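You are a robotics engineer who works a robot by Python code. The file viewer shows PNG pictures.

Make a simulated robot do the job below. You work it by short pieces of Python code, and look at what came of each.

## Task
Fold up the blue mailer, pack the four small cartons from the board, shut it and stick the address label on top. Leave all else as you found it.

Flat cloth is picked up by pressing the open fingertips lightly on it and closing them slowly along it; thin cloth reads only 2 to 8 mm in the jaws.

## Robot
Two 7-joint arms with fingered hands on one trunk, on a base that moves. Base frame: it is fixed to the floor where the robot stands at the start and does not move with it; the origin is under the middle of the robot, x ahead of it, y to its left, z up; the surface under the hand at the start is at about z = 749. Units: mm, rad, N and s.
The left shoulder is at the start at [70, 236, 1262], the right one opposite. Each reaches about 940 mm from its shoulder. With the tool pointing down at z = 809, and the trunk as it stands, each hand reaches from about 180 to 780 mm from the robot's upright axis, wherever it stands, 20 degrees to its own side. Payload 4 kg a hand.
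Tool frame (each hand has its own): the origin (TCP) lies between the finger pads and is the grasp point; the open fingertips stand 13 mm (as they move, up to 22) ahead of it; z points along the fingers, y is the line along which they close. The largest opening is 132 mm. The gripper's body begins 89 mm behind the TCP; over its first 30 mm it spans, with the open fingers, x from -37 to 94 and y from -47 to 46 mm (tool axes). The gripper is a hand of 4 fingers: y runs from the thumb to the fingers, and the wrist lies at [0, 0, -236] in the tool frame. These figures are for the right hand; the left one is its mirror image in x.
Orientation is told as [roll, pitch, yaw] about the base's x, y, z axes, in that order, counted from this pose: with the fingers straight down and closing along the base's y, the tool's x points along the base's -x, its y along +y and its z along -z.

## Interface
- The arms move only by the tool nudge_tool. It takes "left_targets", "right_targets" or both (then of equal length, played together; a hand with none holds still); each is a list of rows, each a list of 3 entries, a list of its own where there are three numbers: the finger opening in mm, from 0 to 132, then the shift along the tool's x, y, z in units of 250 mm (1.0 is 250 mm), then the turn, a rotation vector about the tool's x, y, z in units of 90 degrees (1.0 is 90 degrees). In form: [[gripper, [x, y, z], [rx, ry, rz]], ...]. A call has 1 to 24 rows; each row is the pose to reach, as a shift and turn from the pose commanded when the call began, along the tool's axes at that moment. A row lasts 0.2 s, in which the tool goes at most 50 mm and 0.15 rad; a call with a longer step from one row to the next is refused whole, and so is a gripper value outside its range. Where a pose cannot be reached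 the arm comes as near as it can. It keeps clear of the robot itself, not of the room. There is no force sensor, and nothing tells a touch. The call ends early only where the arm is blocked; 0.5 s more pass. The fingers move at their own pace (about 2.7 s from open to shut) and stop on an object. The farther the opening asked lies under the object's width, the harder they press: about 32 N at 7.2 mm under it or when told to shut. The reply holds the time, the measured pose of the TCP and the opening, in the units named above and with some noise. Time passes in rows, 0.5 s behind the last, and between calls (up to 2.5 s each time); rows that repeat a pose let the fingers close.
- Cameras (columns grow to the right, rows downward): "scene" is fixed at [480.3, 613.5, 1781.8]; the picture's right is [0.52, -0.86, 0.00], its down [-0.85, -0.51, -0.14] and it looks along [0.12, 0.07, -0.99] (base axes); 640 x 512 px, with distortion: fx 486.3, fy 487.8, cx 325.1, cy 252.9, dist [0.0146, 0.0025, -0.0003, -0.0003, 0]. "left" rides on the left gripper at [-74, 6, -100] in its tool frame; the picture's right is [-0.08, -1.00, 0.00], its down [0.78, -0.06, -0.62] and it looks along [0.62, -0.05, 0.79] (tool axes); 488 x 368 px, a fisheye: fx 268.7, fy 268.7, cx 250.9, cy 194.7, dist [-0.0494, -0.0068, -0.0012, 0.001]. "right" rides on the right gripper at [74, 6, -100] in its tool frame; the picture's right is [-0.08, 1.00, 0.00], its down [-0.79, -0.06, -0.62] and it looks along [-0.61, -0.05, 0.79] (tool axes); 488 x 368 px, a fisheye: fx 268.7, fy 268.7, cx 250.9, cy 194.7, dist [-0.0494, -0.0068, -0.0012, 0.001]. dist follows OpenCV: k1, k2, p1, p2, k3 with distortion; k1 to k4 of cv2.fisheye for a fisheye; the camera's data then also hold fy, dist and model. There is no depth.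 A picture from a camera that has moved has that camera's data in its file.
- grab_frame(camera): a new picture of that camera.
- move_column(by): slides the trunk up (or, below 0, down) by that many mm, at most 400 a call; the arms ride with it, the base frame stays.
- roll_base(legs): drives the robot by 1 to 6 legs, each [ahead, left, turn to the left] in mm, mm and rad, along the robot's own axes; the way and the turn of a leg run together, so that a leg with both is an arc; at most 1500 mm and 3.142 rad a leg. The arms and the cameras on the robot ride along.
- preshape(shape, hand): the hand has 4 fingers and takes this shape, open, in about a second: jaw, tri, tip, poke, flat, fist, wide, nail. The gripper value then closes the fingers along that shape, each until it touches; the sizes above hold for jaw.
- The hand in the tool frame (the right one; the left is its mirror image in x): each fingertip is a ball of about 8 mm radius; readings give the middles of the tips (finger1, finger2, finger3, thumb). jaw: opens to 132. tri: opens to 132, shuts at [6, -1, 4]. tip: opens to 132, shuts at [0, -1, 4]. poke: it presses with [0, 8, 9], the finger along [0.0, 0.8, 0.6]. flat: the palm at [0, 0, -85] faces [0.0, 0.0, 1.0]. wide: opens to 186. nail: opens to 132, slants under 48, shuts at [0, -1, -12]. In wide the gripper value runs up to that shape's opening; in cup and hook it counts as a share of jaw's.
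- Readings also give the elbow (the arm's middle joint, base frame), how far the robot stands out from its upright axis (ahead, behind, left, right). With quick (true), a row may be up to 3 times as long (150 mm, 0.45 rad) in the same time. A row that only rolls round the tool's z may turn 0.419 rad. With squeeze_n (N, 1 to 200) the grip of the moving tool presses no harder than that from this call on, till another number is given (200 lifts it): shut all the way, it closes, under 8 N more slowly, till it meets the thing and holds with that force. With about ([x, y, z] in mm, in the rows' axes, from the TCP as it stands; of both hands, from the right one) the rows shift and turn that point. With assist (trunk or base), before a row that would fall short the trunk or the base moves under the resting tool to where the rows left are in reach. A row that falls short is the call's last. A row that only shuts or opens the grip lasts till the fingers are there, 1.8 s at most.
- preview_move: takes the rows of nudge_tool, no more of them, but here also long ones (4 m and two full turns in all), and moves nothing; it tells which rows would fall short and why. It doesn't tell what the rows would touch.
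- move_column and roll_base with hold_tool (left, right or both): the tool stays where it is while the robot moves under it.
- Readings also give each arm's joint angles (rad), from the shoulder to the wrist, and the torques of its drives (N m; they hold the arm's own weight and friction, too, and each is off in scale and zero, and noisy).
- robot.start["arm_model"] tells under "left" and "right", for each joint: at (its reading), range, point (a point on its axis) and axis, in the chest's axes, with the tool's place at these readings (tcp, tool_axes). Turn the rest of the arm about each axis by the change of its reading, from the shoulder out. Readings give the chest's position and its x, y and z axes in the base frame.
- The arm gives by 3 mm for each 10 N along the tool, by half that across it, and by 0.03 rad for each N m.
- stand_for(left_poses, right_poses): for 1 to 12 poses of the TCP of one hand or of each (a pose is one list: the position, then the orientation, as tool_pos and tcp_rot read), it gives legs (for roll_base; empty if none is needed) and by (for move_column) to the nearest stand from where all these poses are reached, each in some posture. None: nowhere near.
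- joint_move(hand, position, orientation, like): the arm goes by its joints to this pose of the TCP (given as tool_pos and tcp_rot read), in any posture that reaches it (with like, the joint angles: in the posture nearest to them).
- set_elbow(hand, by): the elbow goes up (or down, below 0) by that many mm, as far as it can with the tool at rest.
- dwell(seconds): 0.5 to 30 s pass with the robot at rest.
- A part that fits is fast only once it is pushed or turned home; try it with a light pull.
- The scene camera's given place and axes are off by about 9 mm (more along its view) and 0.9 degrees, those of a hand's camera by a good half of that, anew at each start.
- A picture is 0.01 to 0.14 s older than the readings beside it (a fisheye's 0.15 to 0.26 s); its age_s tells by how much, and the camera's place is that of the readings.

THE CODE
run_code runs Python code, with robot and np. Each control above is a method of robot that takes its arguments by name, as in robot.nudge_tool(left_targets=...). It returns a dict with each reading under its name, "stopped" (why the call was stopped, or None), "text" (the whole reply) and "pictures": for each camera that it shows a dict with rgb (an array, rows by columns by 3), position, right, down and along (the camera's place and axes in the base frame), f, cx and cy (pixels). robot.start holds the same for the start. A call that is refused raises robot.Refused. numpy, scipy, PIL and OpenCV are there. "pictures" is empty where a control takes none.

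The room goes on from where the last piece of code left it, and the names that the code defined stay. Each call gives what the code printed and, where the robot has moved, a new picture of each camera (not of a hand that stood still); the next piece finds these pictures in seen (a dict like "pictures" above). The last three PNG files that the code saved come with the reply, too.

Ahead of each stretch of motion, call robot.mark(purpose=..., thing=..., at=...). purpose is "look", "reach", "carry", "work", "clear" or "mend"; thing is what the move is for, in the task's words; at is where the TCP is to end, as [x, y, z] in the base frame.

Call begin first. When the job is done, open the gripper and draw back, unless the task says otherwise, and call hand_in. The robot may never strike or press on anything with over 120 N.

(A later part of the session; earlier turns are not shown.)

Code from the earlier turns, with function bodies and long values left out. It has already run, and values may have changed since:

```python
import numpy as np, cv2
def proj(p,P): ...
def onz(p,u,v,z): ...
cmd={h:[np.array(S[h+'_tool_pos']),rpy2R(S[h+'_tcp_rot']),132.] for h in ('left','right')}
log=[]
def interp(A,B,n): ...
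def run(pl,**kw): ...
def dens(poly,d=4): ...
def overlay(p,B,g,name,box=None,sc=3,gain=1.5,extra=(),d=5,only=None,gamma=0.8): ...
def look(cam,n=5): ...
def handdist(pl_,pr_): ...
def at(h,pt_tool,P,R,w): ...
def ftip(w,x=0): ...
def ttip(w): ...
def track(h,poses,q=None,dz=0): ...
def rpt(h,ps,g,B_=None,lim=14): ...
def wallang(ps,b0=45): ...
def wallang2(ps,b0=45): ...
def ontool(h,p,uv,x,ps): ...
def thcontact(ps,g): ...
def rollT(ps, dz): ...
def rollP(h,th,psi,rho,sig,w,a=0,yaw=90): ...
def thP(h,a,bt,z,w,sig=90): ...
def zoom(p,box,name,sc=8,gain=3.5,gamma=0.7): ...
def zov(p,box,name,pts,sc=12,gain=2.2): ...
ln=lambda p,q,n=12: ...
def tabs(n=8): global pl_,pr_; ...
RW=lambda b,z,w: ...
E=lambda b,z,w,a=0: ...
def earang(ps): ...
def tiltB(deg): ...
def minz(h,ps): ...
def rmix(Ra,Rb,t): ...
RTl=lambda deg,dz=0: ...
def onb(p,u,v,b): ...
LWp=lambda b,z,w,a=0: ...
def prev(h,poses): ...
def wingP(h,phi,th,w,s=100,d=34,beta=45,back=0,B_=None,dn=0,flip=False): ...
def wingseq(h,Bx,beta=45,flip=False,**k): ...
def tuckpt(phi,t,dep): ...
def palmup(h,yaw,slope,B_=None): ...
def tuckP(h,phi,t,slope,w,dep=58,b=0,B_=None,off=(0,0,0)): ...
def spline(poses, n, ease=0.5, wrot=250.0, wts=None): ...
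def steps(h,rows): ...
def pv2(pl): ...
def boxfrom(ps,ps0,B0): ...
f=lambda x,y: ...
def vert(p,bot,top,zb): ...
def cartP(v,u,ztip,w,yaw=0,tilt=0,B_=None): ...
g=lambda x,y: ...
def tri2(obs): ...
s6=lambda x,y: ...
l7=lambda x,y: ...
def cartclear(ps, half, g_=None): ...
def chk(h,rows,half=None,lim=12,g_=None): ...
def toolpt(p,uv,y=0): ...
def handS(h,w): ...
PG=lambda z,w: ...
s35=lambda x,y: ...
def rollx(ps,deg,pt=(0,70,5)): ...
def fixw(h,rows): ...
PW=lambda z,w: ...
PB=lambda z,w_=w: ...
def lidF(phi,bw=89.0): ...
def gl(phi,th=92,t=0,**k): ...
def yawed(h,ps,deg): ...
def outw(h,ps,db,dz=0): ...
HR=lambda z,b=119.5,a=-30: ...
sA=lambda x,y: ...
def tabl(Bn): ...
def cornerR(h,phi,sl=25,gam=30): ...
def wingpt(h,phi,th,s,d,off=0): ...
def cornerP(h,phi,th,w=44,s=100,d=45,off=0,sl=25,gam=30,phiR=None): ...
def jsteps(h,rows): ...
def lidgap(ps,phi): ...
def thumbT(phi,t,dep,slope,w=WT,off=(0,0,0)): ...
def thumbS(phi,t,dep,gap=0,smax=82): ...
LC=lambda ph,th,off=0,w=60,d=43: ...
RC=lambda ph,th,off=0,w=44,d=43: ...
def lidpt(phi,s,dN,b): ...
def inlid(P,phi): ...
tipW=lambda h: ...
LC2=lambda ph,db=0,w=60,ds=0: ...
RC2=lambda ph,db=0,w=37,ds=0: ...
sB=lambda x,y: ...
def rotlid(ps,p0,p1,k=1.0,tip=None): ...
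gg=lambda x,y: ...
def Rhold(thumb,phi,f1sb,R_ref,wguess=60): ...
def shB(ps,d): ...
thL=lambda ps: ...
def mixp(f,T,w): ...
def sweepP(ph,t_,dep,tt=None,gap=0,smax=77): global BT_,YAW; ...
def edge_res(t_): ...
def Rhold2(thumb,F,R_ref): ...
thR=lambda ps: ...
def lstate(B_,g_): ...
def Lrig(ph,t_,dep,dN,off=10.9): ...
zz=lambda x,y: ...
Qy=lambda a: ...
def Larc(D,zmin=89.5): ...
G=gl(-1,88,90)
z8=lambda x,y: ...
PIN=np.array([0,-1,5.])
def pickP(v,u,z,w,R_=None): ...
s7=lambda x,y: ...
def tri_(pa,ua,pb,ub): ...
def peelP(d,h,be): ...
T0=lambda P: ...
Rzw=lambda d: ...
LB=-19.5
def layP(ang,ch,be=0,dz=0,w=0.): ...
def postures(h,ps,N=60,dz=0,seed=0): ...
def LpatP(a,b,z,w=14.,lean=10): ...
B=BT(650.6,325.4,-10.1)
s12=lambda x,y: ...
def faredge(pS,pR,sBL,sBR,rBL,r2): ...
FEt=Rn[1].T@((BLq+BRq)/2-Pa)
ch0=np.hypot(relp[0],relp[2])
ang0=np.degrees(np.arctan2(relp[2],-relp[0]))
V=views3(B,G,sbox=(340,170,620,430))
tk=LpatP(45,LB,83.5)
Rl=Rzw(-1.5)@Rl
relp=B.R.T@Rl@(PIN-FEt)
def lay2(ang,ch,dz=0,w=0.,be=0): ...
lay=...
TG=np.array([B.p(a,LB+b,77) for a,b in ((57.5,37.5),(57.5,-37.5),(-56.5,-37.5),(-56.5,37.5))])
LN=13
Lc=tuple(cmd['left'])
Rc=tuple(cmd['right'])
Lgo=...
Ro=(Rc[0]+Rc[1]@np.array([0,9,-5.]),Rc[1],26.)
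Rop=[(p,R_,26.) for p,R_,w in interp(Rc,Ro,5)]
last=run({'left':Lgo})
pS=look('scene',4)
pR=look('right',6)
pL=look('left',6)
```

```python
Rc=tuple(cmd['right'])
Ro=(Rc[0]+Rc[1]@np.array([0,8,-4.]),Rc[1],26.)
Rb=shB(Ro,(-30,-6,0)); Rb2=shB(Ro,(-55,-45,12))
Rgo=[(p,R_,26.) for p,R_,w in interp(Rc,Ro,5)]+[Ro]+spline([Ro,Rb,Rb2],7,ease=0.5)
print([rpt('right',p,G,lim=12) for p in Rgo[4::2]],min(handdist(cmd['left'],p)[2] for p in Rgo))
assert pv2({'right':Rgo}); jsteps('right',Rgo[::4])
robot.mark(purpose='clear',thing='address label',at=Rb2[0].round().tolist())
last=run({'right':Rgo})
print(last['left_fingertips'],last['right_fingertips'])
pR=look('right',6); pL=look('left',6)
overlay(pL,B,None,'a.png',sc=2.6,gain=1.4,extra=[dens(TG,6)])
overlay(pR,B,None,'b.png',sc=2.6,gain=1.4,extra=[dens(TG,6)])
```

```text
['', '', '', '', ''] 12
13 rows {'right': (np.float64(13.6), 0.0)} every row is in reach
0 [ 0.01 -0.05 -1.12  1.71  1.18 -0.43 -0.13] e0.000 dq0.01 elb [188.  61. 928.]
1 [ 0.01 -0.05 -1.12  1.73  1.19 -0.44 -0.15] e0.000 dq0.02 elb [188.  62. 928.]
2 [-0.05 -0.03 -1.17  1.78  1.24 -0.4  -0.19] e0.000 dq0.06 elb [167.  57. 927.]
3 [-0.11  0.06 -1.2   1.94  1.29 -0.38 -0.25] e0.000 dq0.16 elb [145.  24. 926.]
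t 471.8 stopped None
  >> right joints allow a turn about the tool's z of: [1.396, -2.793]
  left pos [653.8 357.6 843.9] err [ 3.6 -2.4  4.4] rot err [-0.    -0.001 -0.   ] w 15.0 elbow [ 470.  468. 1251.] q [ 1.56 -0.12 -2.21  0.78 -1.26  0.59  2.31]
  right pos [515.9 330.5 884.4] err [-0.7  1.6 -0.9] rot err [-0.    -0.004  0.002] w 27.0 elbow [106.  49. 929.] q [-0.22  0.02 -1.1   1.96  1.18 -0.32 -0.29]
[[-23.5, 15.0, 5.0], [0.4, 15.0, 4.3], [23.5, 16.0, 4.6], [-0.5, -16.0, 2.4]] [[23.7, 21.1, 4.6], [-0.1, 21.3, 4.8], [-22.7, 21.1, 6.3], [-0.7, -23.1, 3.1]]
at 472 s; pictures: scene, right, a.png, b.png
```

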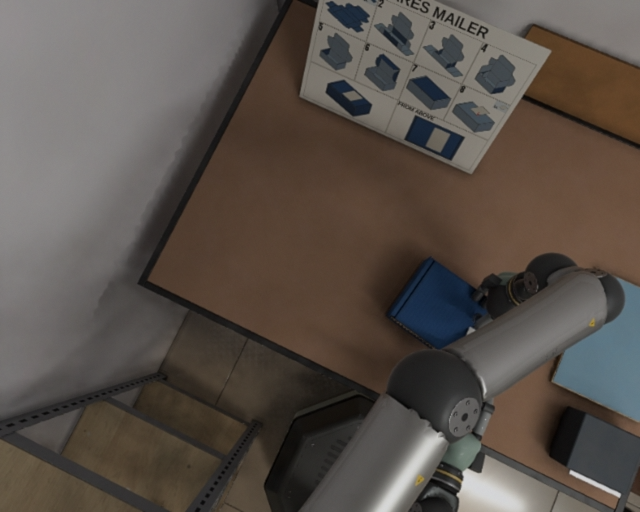

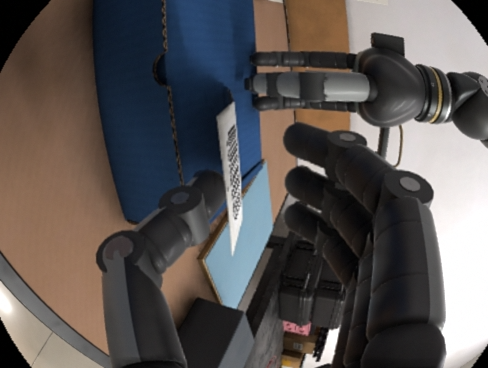

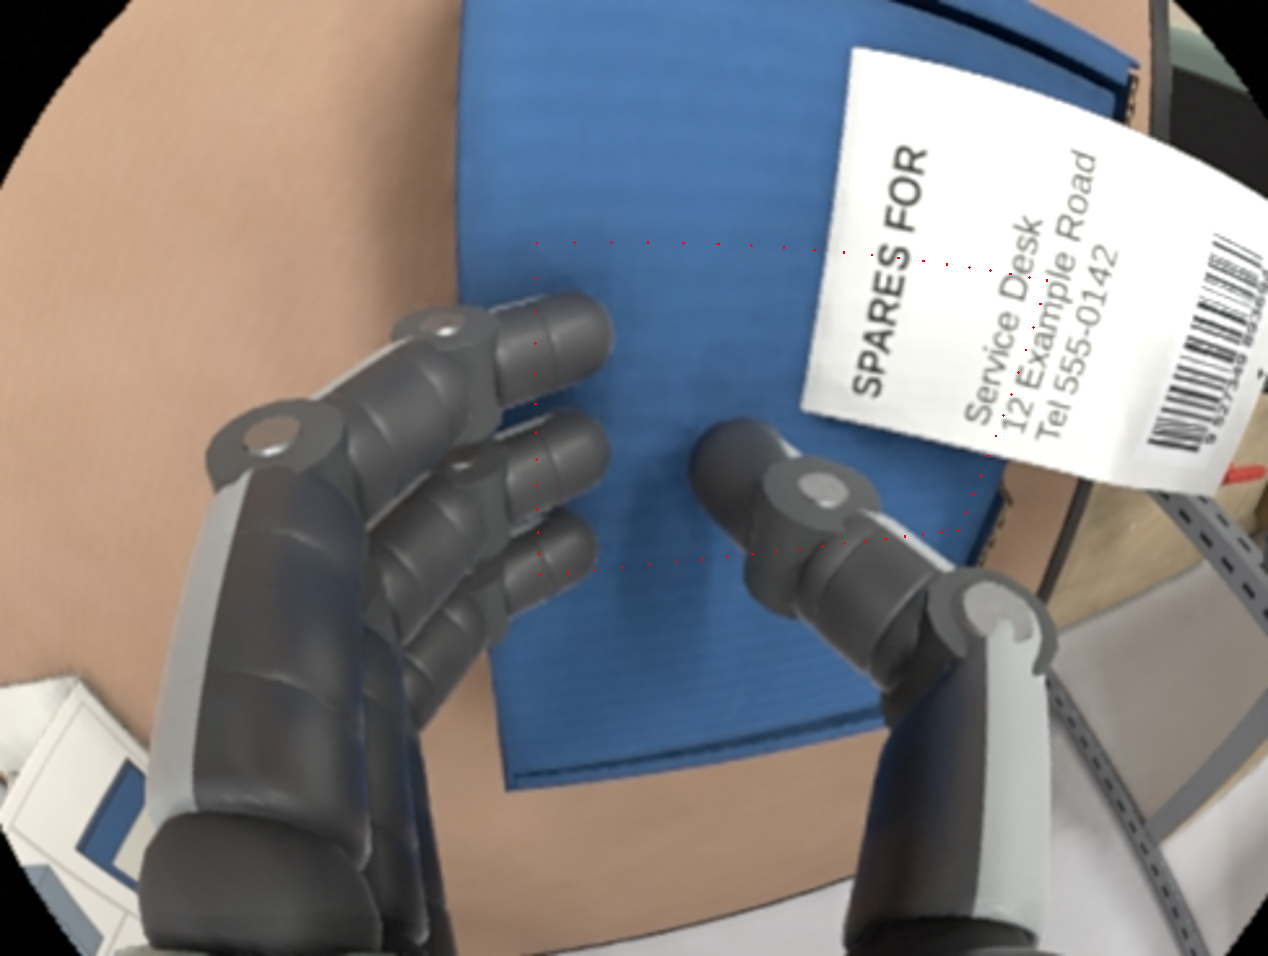

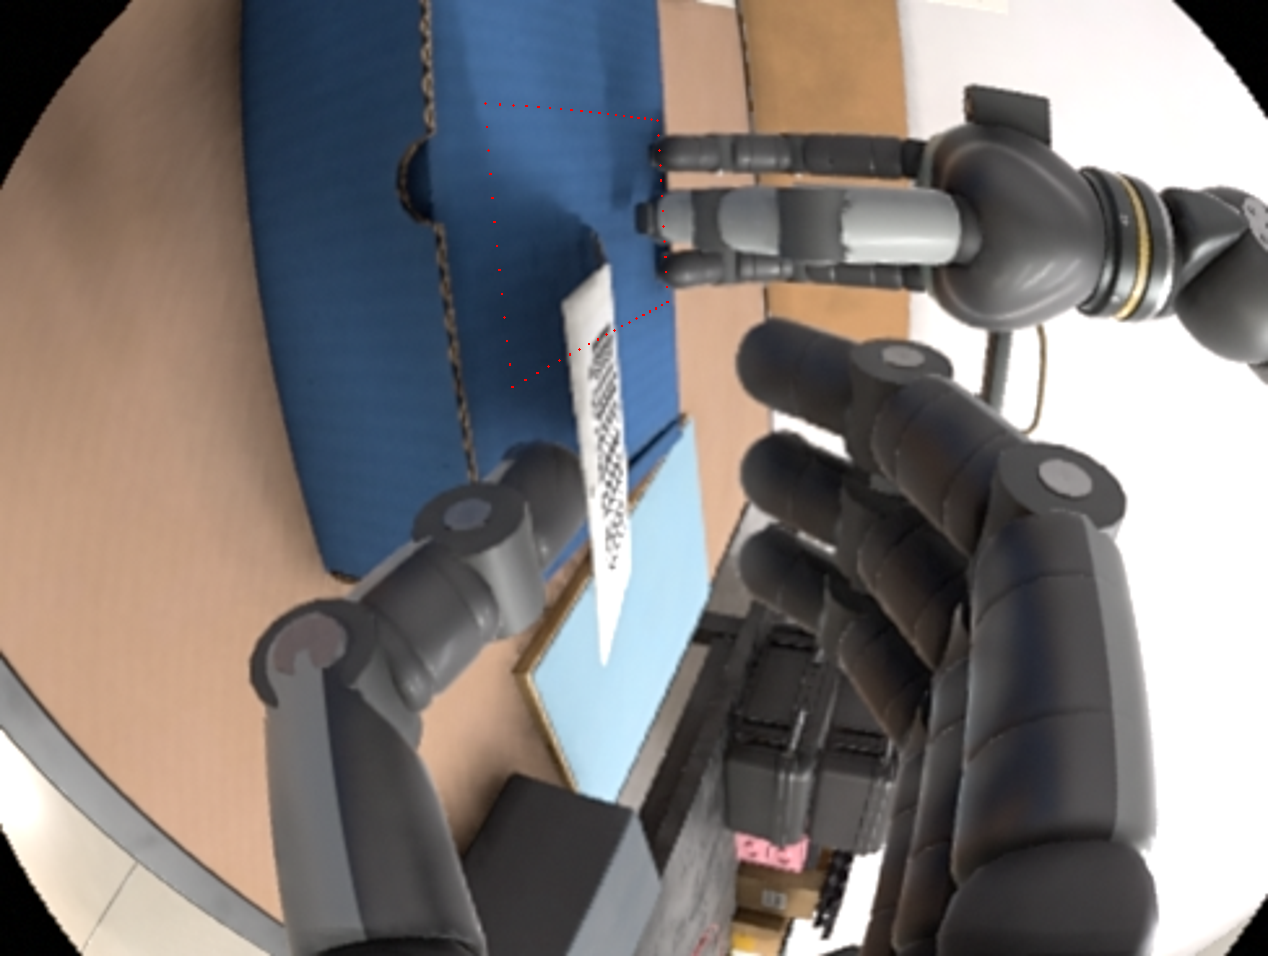

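```python
pR=look('right',8); pL=look('left',8); pS=look('scene',4)
zoom(pR,(170,70,310,270),'a.png',5,2.0)
zoom(pL,(290,0,488,210),'b.png',5,1.3)
Pa=np.array(last['right_tool_pos']); Rn=cmd['right'][1]; th=Pa+Rn@np.array(last['right_fingertips'][3]); print('thumb',B.inv(th).round(1))
for nm,l_,r_ in (('BL',(802,411),(590,226)),('FL',(1216,497),(561,303))):
    P=tri_(pL,gg(*l_),pR,gg(*r_)); print(nm,B.inv(P).round(1),(Rn.T@(P-Pa)).round(1),np.round(proj(pL,P)[0]-gg(*l_),1),np.round(proj(pR,P)[0]-gg(*r_),1))
print('BR on lid',B.inv(onz(pL,*gg(852,47),749.3+77)).round(1),'BL on lid',B.inv(onz(pL,*gg(802,411),749.3+77)).round(1))
print(last['left_joint torques'],log[-2]['left_joint torques'],last['right_joint torques'],log[-2]['right_joint torques'])
```

```text
thumb [-103.3  -61.4  112.4]
BL [  0.9 -20.   74. ] [ 19.5 -20.1 119.8] [ 0.1 -0.5] [ 0.1 -0.3]
FL [-104.9  -24.5  122. ] [ 36.4 -14.3   4.9] [ 0.3 -0.6] [ 0.2 -1.1]
BR on lid [  5.6 -97.5  77. ] BL on lid [  2.6 -21.5  77. ]
[22.8, 0.91, 3.38, -1.56, -0.29, 0.03, -0.02] [25.44, 0.74, 4.39, -2.22, 0.23, 0.02, -0.03] [2.19, -7.11, -1.93, 8.89, -0.55, 0.83, 0.32] [5.31, -8.85, -1.68, 10.6, -0.45, 0.89, 0.38]
at 472 s; pictures: a.png, b.png
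```

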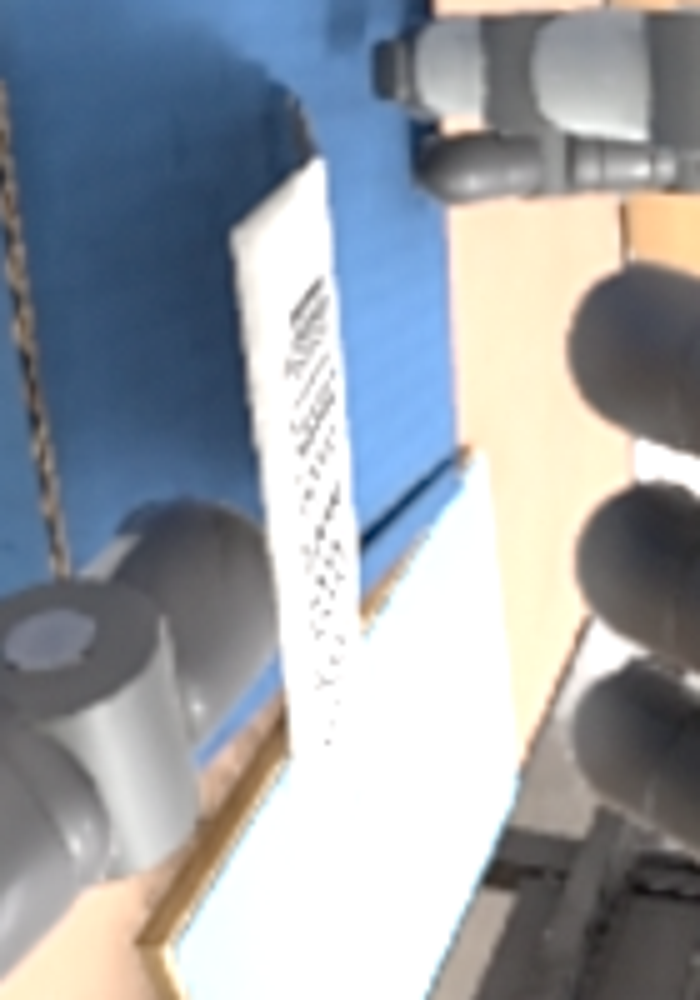

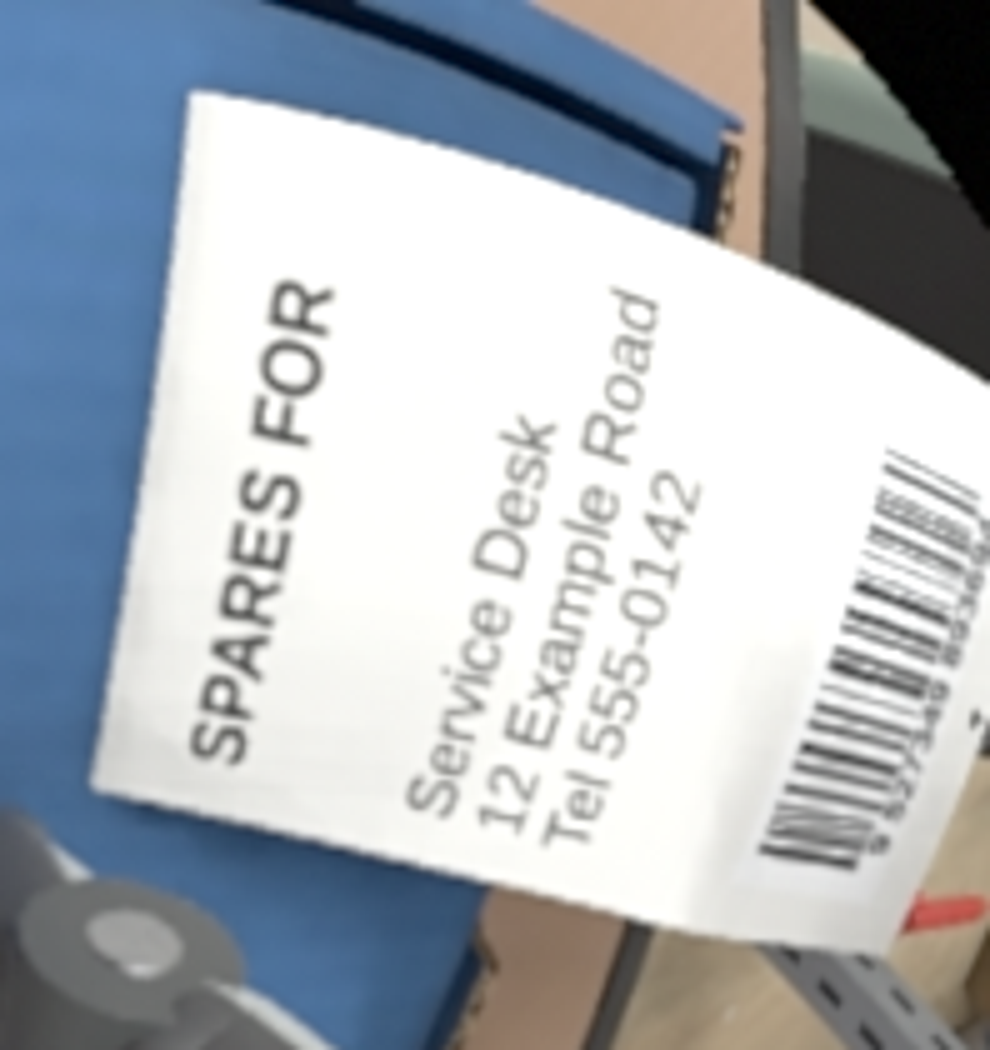

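```python
Rc=tuple(cmd['right']); THt=np.array(ttip(26))
lab_ctr_far=np.array([3.0,-59.0]); th_now=B.inv(Pa+Rn@THt); print(th_now.round(1))
def Rth(a,z,be,b=None,w=26.,yaw=-2.0):
    R_=B.R@Qy(be)@B.R.T@Rzw(yaw)@Rc[1]
    return at('right',ttip(w),B.p(a,LB+1.0 if b is None else b,z),R_,w)
for be in (0,8,15):
    for z in (92,96,100):
        ps=Rth(-48,z,be); print(be,z,rpt('right',ps,G,lim=10),[ (a,ln,handdist(LpatP(a,LB,80,lean=ln),ps)[2]) for a,ln in ((44,13),(26,20),(22,25))])
for a,ln in ((44,13),(26,20),(22,25)):
    T=track('left',[LpatP(a,LB,80,lean=ln)]); print(a,ln,T[0][0].round(2),round(T[0][1],4))
jsteps('right',[Rth(-70,125,0),Rth(-48,96,8)])
```

```text
[-102.6  -60.5  112.3]
0 92 th/f:4 th/l:6 th/t:6 [(44, 13, 12), (26, 20, 3), (22, 25, 4)]
0 96 th/f:8 [(44, 13, 11), (26, 20, 2), (22, 25, 4)]
0 100  [(44, 13, 10), (26, 20, 1), (22, 25, 3)]
8 92 th/f:7 thtip/l:9 th/t:9 [(44, 13, 8), (26, 20, -2), (22, 25, -1)]
8 96  [(44, 13, 6), (26, 20, -3), (22, 25, -2)]
8 100  [(44, 13, 5), (26, 20, -4), (22, 25, -2)]
15 92 thtip/l:9 th/f:10 [(44, 13, 3), (26, 20, -6), (22, 25, -5)]
15 96  [(44, 13, 2), (26, 20, -7), (22, 25, -6)]
15 100  [(44, 13, 2), (26, 20, -7), (22, 25, -6)]
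44 13 [ 1.55 -0.11 -2.21  0.79 -1.25  0.58  2.32] 0.0003
26 20 [ 1.5  -0.25 -2.42  0.57 -1.33  0.87  2.19] 0.0003
22 25 [ 1.4  -0.35 -2.55  0.32 -1.45  1.06  1.94] 0.0657
0 [-0.13 -0.14 -1.06  1.81  1.19 -0.34 -0.31] e0.000 dq0.16 elb [144.  93. 934.]
1 [-0.08 -0.18 -0.96  1.76  1.14 -0.5  -0.3 ] e0.000 dq0.17 elb [161. 104. 936.]
at 472 s; pictures: none, as the robot has not moved
```

```python
for w in (12.,):
  for be in (-4,0,4,8):
    for z in (94,98):
        ps=Rth(-49,z,be,w=w); print(w,be,z,rpt('right',ps,G,lim=10),[ (a,ln,handdist(LpatP(a,LB,80,lean=ln),ps)) for a,ln in ((44,10),(30,17),(26,20))])
```

```text
12.0 -4 94 th/f:2 th/l:6 th/t:6 [(44, 10, ('th', 'f2tip', 19)), (30, 17, ('th', 'f2tip', 13)), (26, 20, ('th', 'f2tip', 12))]
12.0 -4 98 th/f:6 th/l:10 th/t:10 [(44, 10, ('th', 'f2tip', 18)), (30, 17, ('th', 'f2tip', 13)), (26, 20, ('th', 'f2tip', 12))]
12.0 0 94 th/f:4 th/l:7 th/t:7 [(44, 10, ('th', 'f2tip', 18)), (30, 17, ('th', 'f2tip', 12)), (26, 20, ('th', 'f2tip', 11))]
12.0 0 98 th/f:8 [(44, 10, ('th', 'f2tip', 16)), (30, 17, ('th', 'f2tip', 11)), (26, 20, ('th', 'f2tip', 10))]
12.0 4 94 th/f:6 th/l:9 th/t:9 [(44, 10, ('th', 'f2', 16)), (30, 17, ('th', 'f2tip', 10)), (26, 20, ('th', 'f2tip', 9))]
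12.0 4 98  [(44, 10, ('th', 'f2', 15)), (30, 17, ('th', 'f2tip', 9)), (26, 20, ('th', 'f2tip', 8))]
12.0 8 94 th/f:8 [(44, 10, ('th', 'f2', 14)), (30, 17, ('th', 'f2tip', 9)), (26, 20, ('th', 'f2tip', 7))]
12.0 8 98  [(44, 10, ('th', 'f2', 13)), (30, 17, ('th', 'f2tip', 8)), (26, 20, ('th', 'f2tip', 7))]
at 472 s; pictures: none, as the robot has not moved
```

```python
Lc=tuple(cmd['left']); Rc=tuple(cmd['right'])
Lup_=LpatP(46,LB-0.5,118,lean=11)
Lgo=spline([Lc,shB(Lc,(0,0,14)),Lup_],5,ease=0.5)
RL=Rth(-49,96,3,w=12.)
Rgo=fixw('right',spline([Rc,Rth(-98,124,-1,b=-55,w=24.,yaw=-0.3),Rth(-70,124,-1,b=-28,w=17.,yaw=-1.5),Rth(-54,112,1,w=12.),RL],14,ease=0.6))
Lgo=Lgo+[Lup_]*(len(Rgo)-len(Lgo))
print([round(p[2]) for p in Rgo],min(handdist(a,b)[2] for a,b in zip(Lgo,Rgo)),[rpt('right',p,G,lim=8) for p in Rgo[-4:]])
pl={'left':Lgo,'right':Rgo}; assert pv2(pl)
robot.mark(purpose='mend',thing='address label',at=RL[0].round().tolist())
last=run(pl)
print(last['left_fingertips'],last['right_fingertips'])
pR=look('right',6); pL=look('left',6)
overlay(pL,B,None,'a.png',sc=2.6,gain=1.4,extra=[dens(TG,6)])
overlay(pR,B,None,'b.png',sc=2.6,gain=1.4,extra=[dens(TG,6)])
```

```text
[26, 26, 26, 22, 22, 22, 18, 18, 12, 12, 12, 12, 12, 12] 31 ['', '', '', 'th/f:8']
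14 rows {'left': (np.float64(8.8), 0.013), 'right': (np.float64(9.2), 0.013)} every row is in reach
t 475.1 stopped None
  >> left joints allow a turn about the tool's z of: [5.76, -0.698]
  >> right joints allow a turn about the tool's z of: [0.0, -2.967]
  left pos [651.  360.  874.5] err [ 2.  -0.1 -0.6] rot err [ 0.001 -0.001  0.003] w 14.4 elbow [ 473.  502. 1280.] q [ 1.63 -0.03 -2.11  0.96 -1.29  0.49  2.38]
  right pos [568.9 368.8 862.4] err [-2.2  1.1  0.9] rot err [-0.002 -0.001 -0.001] w 12.9 elbow [158.  99. 931.] q [-0.06 -0.11 -1.06  1.72  1.18 -0.42 -0.2 ]
[[-22.7, 14.8, 6.3], [0.4, 15.0, 4.3], [22.9, 14.1, 4.9], [-0.5, -16.0, 2.4]] [[23.0, 14.2, 4.2], [-0.4, 13.5, 5.1], [-23.1, 14.3, 5.1], [0.1, -21.6, 6.0]]
at 475 s; pictures: scene, right, left, a.png, b.png
```

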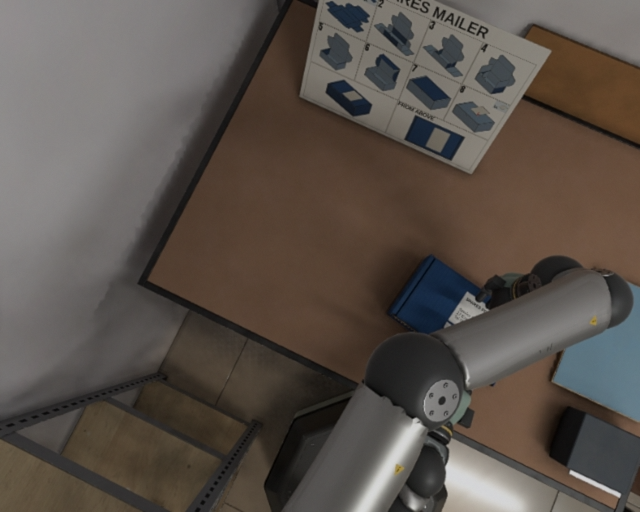

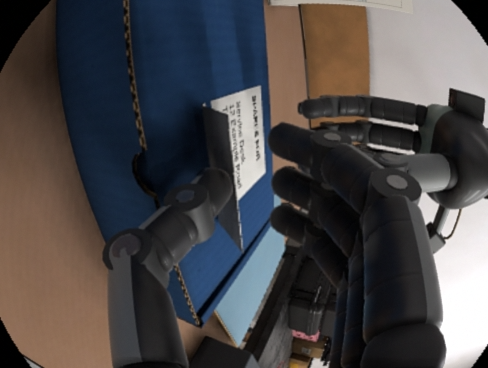

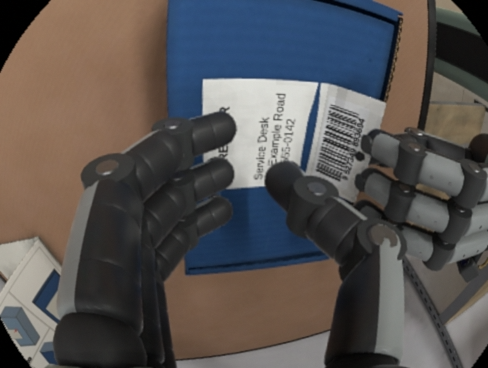

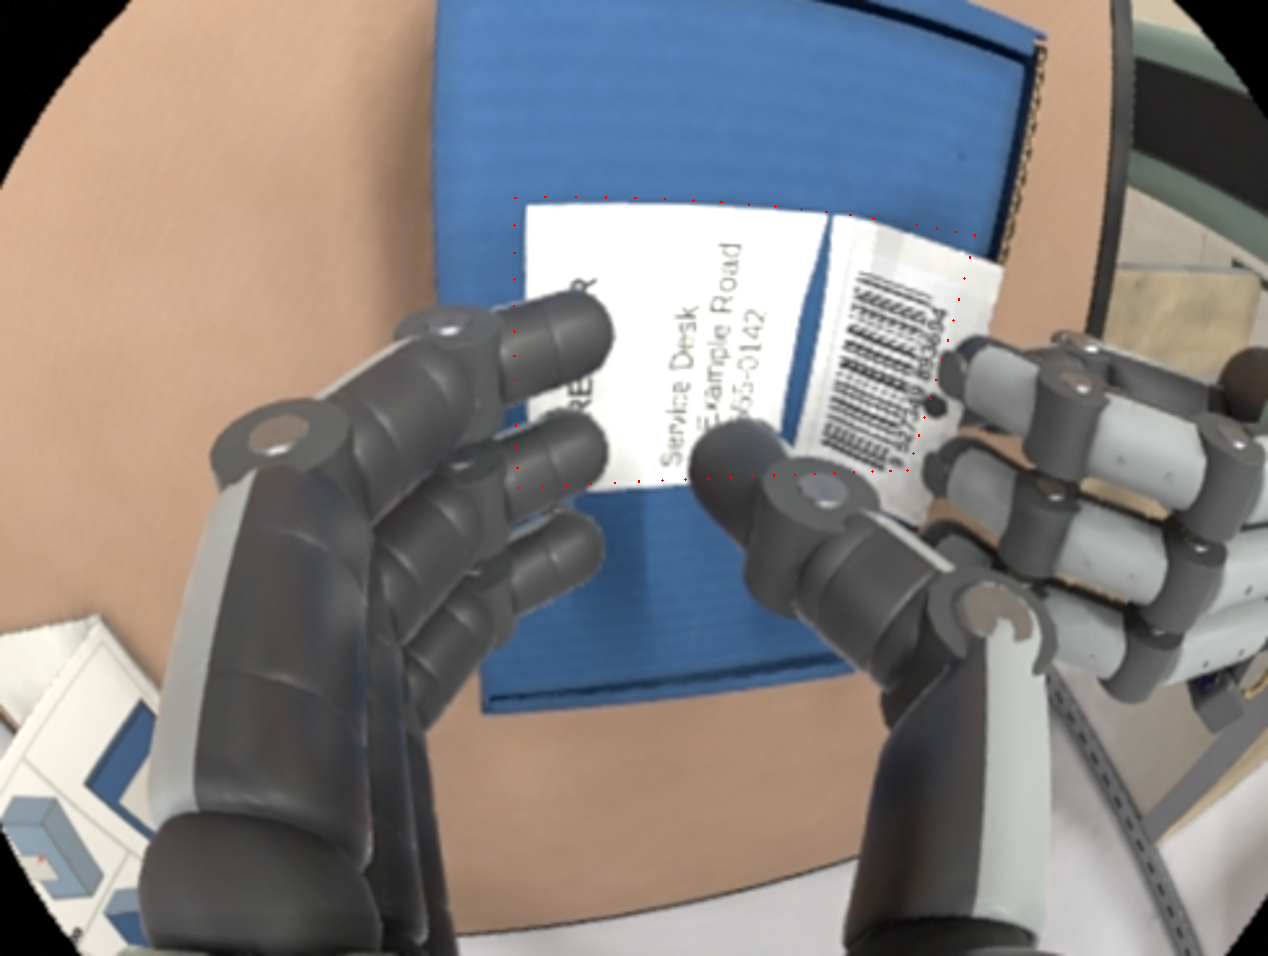

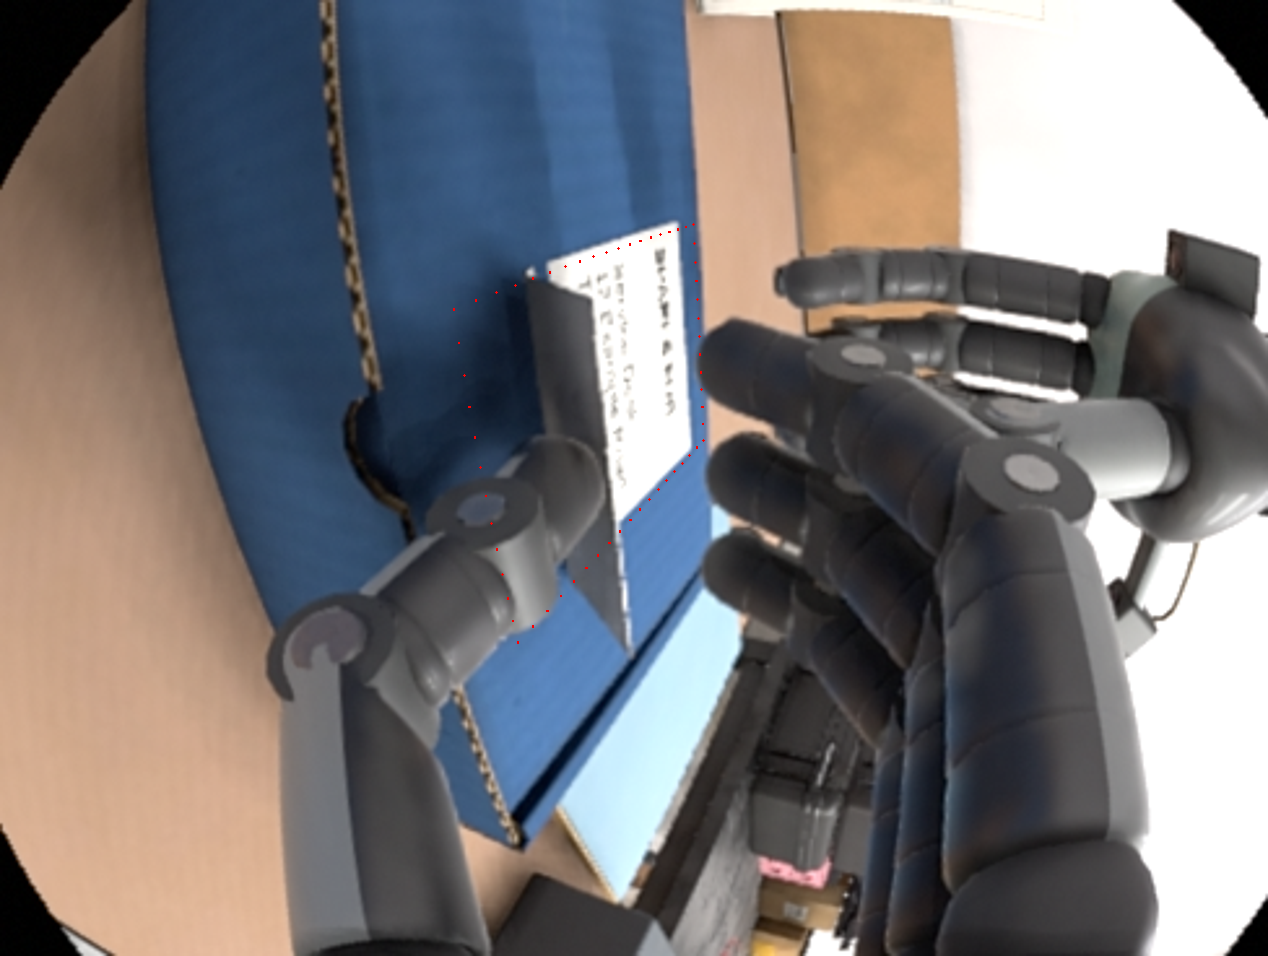

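```python
for r in log[-5:]: print(r['right_joint angles'],r['right_joint torques'],r['right_fingertips'][3],r['right_width'])
Pa=np.array(last['right_tool_pos']); Rn=cmd['right'][1]; print('thumb',B.inv(Pa+Rn@np.array(last['right_fingertips'][3])).round(1))
for nm,l_ in (('BR',(526,205)),('kinkR',(835,215)),('left edge',(650,490))): print(nm,B.inv(onz(pL,*gg(*l_),749.3+77)).round(1))
for nm,r_ in (('BL',(678,222)),('BR',(690,448)),('kinkL',(531,271))): print(nm,B.inv(onz(pR,*gg(*r_),749.3+77)).round(1))
for nm,l_,r_ in (('FR',(1003,264),(631,655)),('FL',(922,525),(591,297))):
    P=tri_(pL,gg(*l_),pR,gg(*r_)); print(nm,B.inv(P).round(1),np.round(proj(pL,P)[0]-gg(*l_),1))
zoom(pR,(170,90,290,270),'a.png',6,2.2)
```

```text
[0.058, -0.037, -1.115, 1.785, 1.173, -0.431, -0.204] [5.8, -8.51, -0.73, 9.73, -0.53, 0.78, 0.31] [0.4, -3.1, 1.4] 0.1
[-0.002, -0.038, -1.122, 1.719, 1.18, -0.426, -0.129] [4.38, -8.55, -0.42, 9.57, -0.36, 0.97, 0.32] [0.4, -3.1, 1.4] 0.1
[0.002, -0.038, -1.122, 1.714, 1.18, -0.426, -0.124] [5.31, -8.85, -1.68, 10.6, -0.45, 0.89, 0.38] [0.4, -3.1, 1.4] 0.1
[-0.216, 0.021, -1.105, 1.963, 1.175, -0.318, -0.288] [2.19, -7.11, -1.93, 8.89, -0.55, 0.83, 0.32] [-0.7, -23.1, 3.1] 27.0
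[-0.061, -0.11, -1.058, 1.723, 1.175, -0.415, -0.199] [4.77, -9.31, -1.54, 9.13, -0.48, 0.69, 0.36] [0.1, -21.6, 6.0] 12.9
thumb [-51.9 -17.2  91. ]
BR [ 55.2 -55.3  77. ]
kinkR [-14.5 -56.5  77. ]
left edge [22.6 20.9 77. ]
BL [45.3 20.2 77. ]
BR [ 45.4 -54.5  77. ]
kinkL [-31.6  19.7  77. ]
FR [-48.3 -57.8 101.2] [ 1.5 -0.9]
FL [-48.8  18.6 101. ] [ 0.2 -0.4]
at 475 s; pictures: a.png
```

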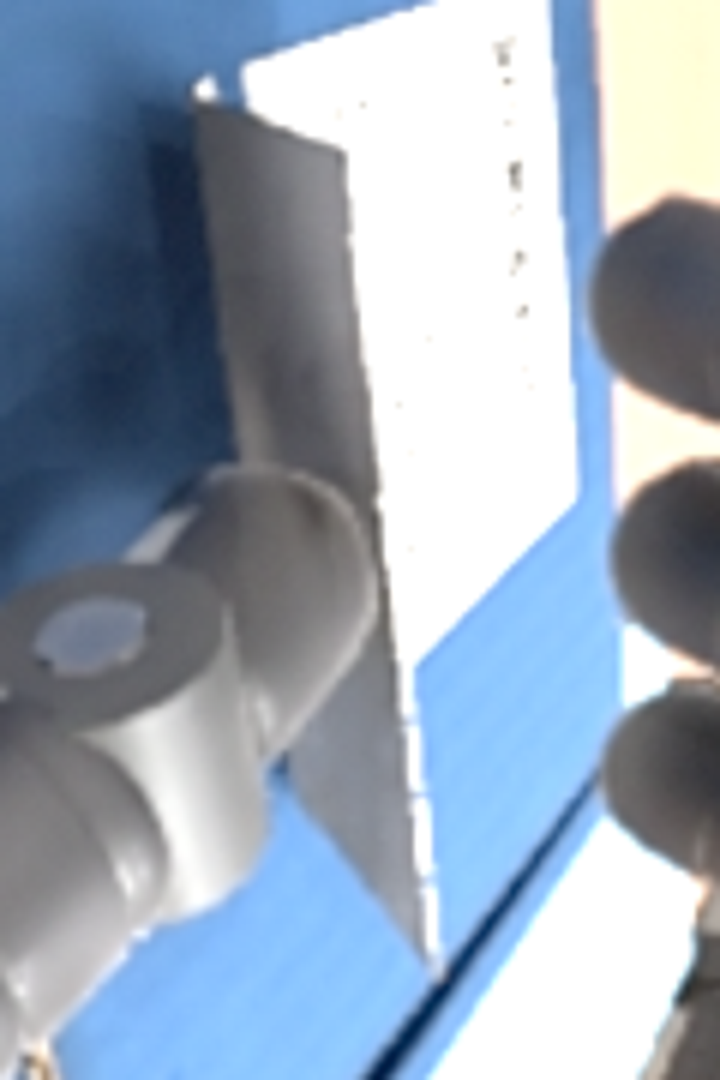

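```python
Lc=tuple(cmd['left']); LBn=-17.5
p1u=LpatP(44,LBn,92,lean=11); p1=LpatP(44,LBn,77.5,lean=11); pm=LpatP(35,LBn,94,lean=16); p2u=LpatP(26,LBn,90,lean=20); p2=LpatP(26,LBn,77.5,lean=20)
Lgo=spline([Lc,p1u,p1],6,ease=0.6)+[p1]*2+spline([p1,LpatP(44,LBn,89,lean=11),pm,p2u,p2],8,ease=0.5)+[p2]*3
print(min(handdist(p,cmd['right'])[2] for p in Lgo)); assert pv2({'left':Lgo})
robot.mark(purpose='work',thing='address label',at=p2[0].round().tolist())
last=run({'left':Lgo})
print(last['left_fingertips'],last['right_fingertips'],last['left_joint torques'])
pR=look('right',6); pL=look('left',6)
overlay(pL,B,None,'a.png',sc=2.6,gain=1.4,extra=[dens(TG,6)])
overlay(pR,B,None,'b.png',sc=2.6,gain=1.4,extra=[dens(TG,6)])
```

```text
8
19 rows {'left': (np.float64(8.6), 0.039)} every row is in reach
t 479.4 stopped None
  >> left joints allow a turn about the tool's z of: [5.411, -0.873]
  left pos [632.7 364.8 842.5] err [2.1 0.6 5.9] rot err [ 0.003 -0.009 -0.   ] w 14.3 elbow [ 465.  441. 1246.] q [ 1.55 -0.22 -2.41  0.67 -1.27  0.85  2.27]
  right pos [570.3 367.3 861.6] err [-0.8 -0.4  0.1] rot err [-0.001 -0.003 -0.002] w 13.0 elbow [158.  99. 932.] q [-0.06 -0.11 -1.06  1.72  1.17 -0.42 -0.2 ]
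[[-22.7, 14.0, 3.3], [-0.4, 13.3, 3.5], [23.0, 13.0, 5.2], [-0.5, -16.0, 2.4]] [[23.0, 14.2, 4.2], [-0.4, 13.5, 5.1], [-23.1, 14.3, 5.1], [0.8, -15.0, 3.2]] [21.35, 0.26, 2.02, -2.4, 0.29, -0.26, -0.05]
at 479 s; pictures: scene, left, a.png, b.png
```

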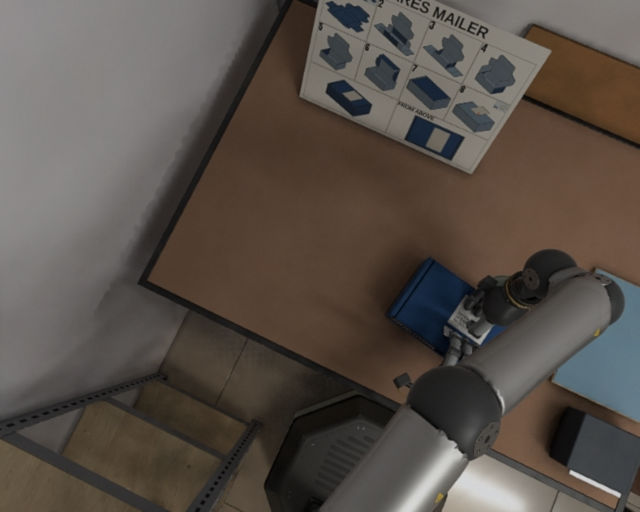

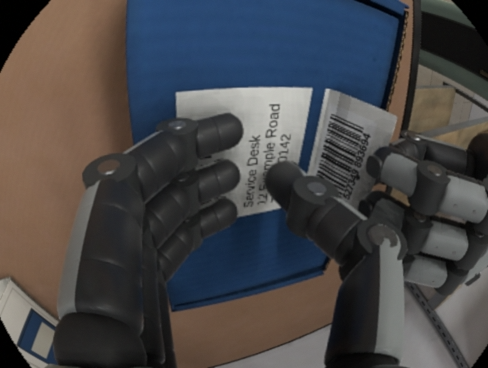

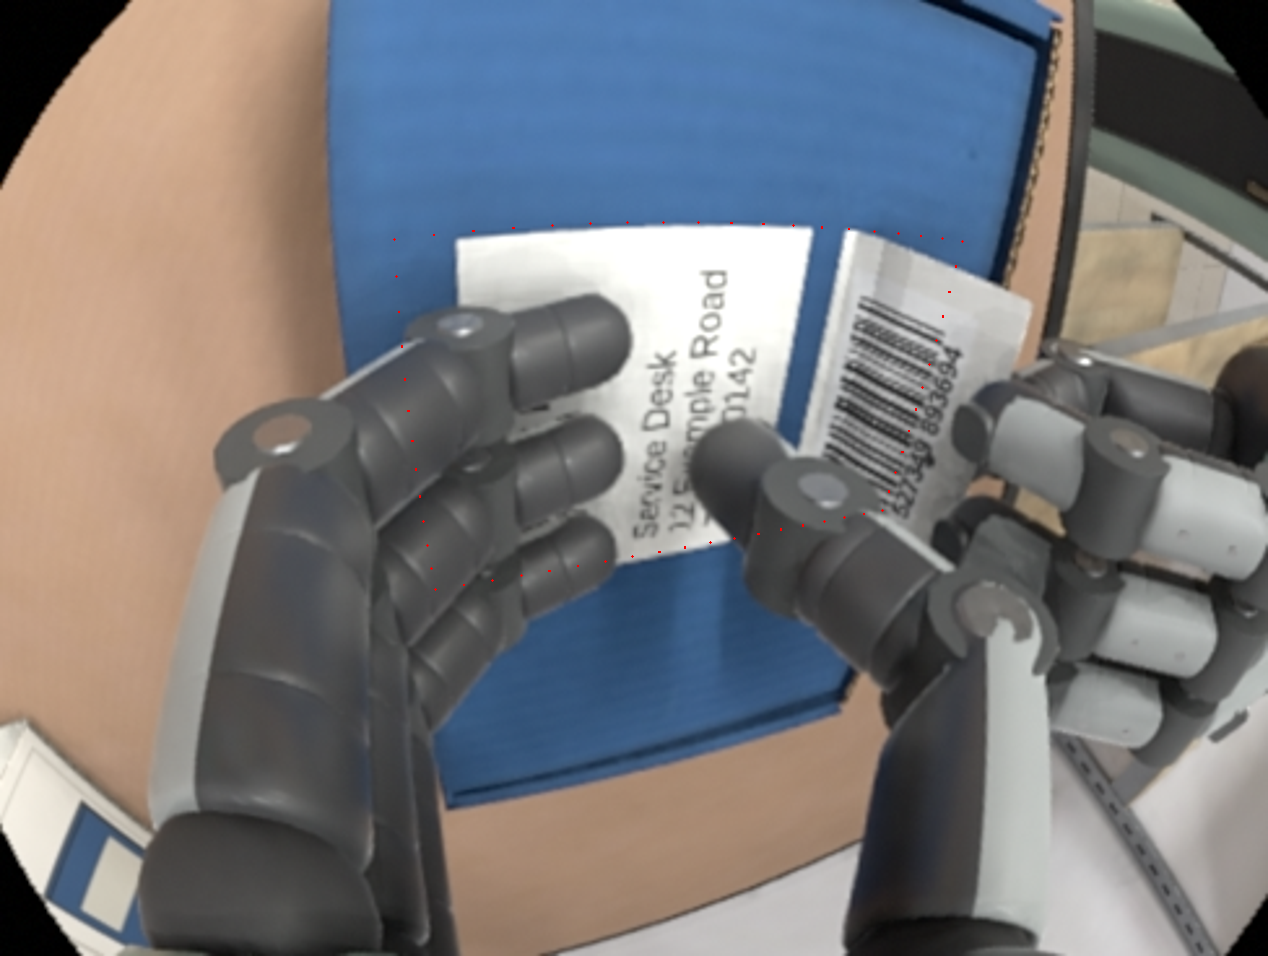

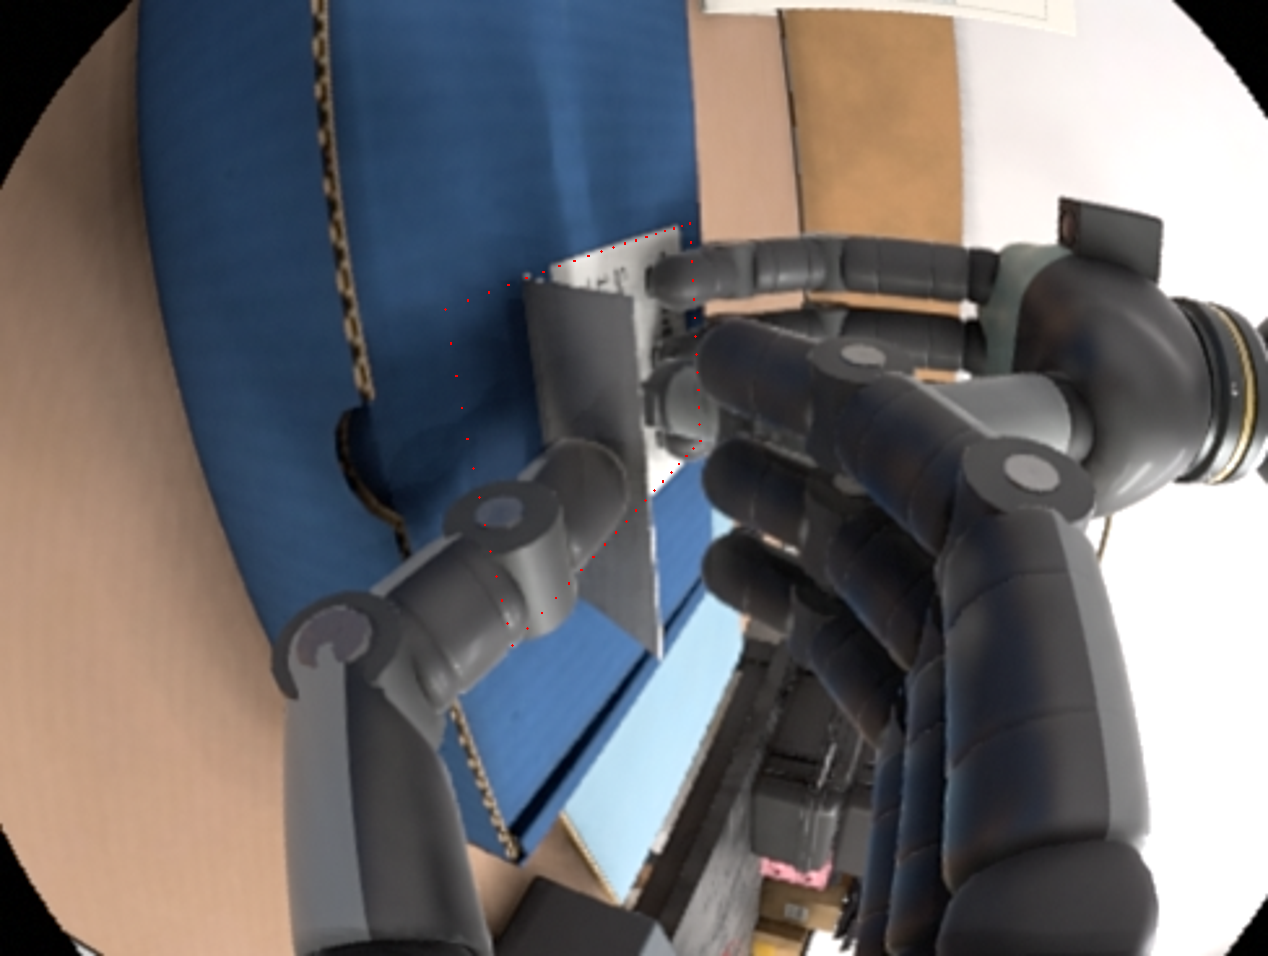

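```python
Rc=tuple(cmd['right'])
Rgo=interp(Rc,shB(Rc,(-10,0,-1)),4)
assert pv2({'right':Rgo})
robot.mark(purpose='clear',thing='address label',at=shB(Rc,(-45,0,0))[0].round().tolist())
last=run({'right':Rgo})
print(last['left_fingertips'],last['right_fingertips'],last['left_joint torques'],last['right_joint torques'],log[-2]['right_joint torques'])
pR=look('right',6); pL=look('left',6)
overlay(pL,B,None,'a.png',sc=2.6,gain=1.4,extra=[dens(TG,6)])
overlay(pR,B,None,'b.png',sc=2.6,gain=1.4,extra=[dens(TG,6)])
```

```text
4 rows {'right': (np.float64(2.5), 0.0)} every row is in reach
t 480.8 stopped None
  >> right joints allow a turn about the tool's z of: [0.0, -2.793]
  left pos [634.4 363.4 844.1] err [ 3.8 -0.8  7.5] rot err [ 0.001 -0.006  0.003] w 14.0 elbow [ 465.  441. 1246.] q [ 1.55 -0.22 -2.41  0.67 -1.27  0.85  2.27]
  right pos [560.  370.1 861.3] err [-1.2  1.5  0.8] rot err [-0.001 -0.003 -0.002] w 12.8 elbow [152.  99. 934.] q [-0.08 -0.11 -1.07  1.73  1.18 -0.4  -0.2 ]
[[-22.7, 13.9, 4.6], [0.1, 14.0, 4.8], [23.6, 14.2, 4.7], [-0.5, -16.0, 2.4]] [[23.0, 14.2, 4.2], [-0.4, 13.5, 5.1], [-23.1, 14.3, 5.1], [-0.5, -16.0, 3.2]] [20.74, 0.61, 2.12, -3.08, 1.25, -0.92, -0.04] [5.27, -10.7, -0.93, 9.08, -0.38, 0.79, 0.32] [4.18, -10.67, -1.87, 9.51, -0.33, 0.82, 0.36]
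at 481 s; pictures: scene, right, a.png, b.png
```

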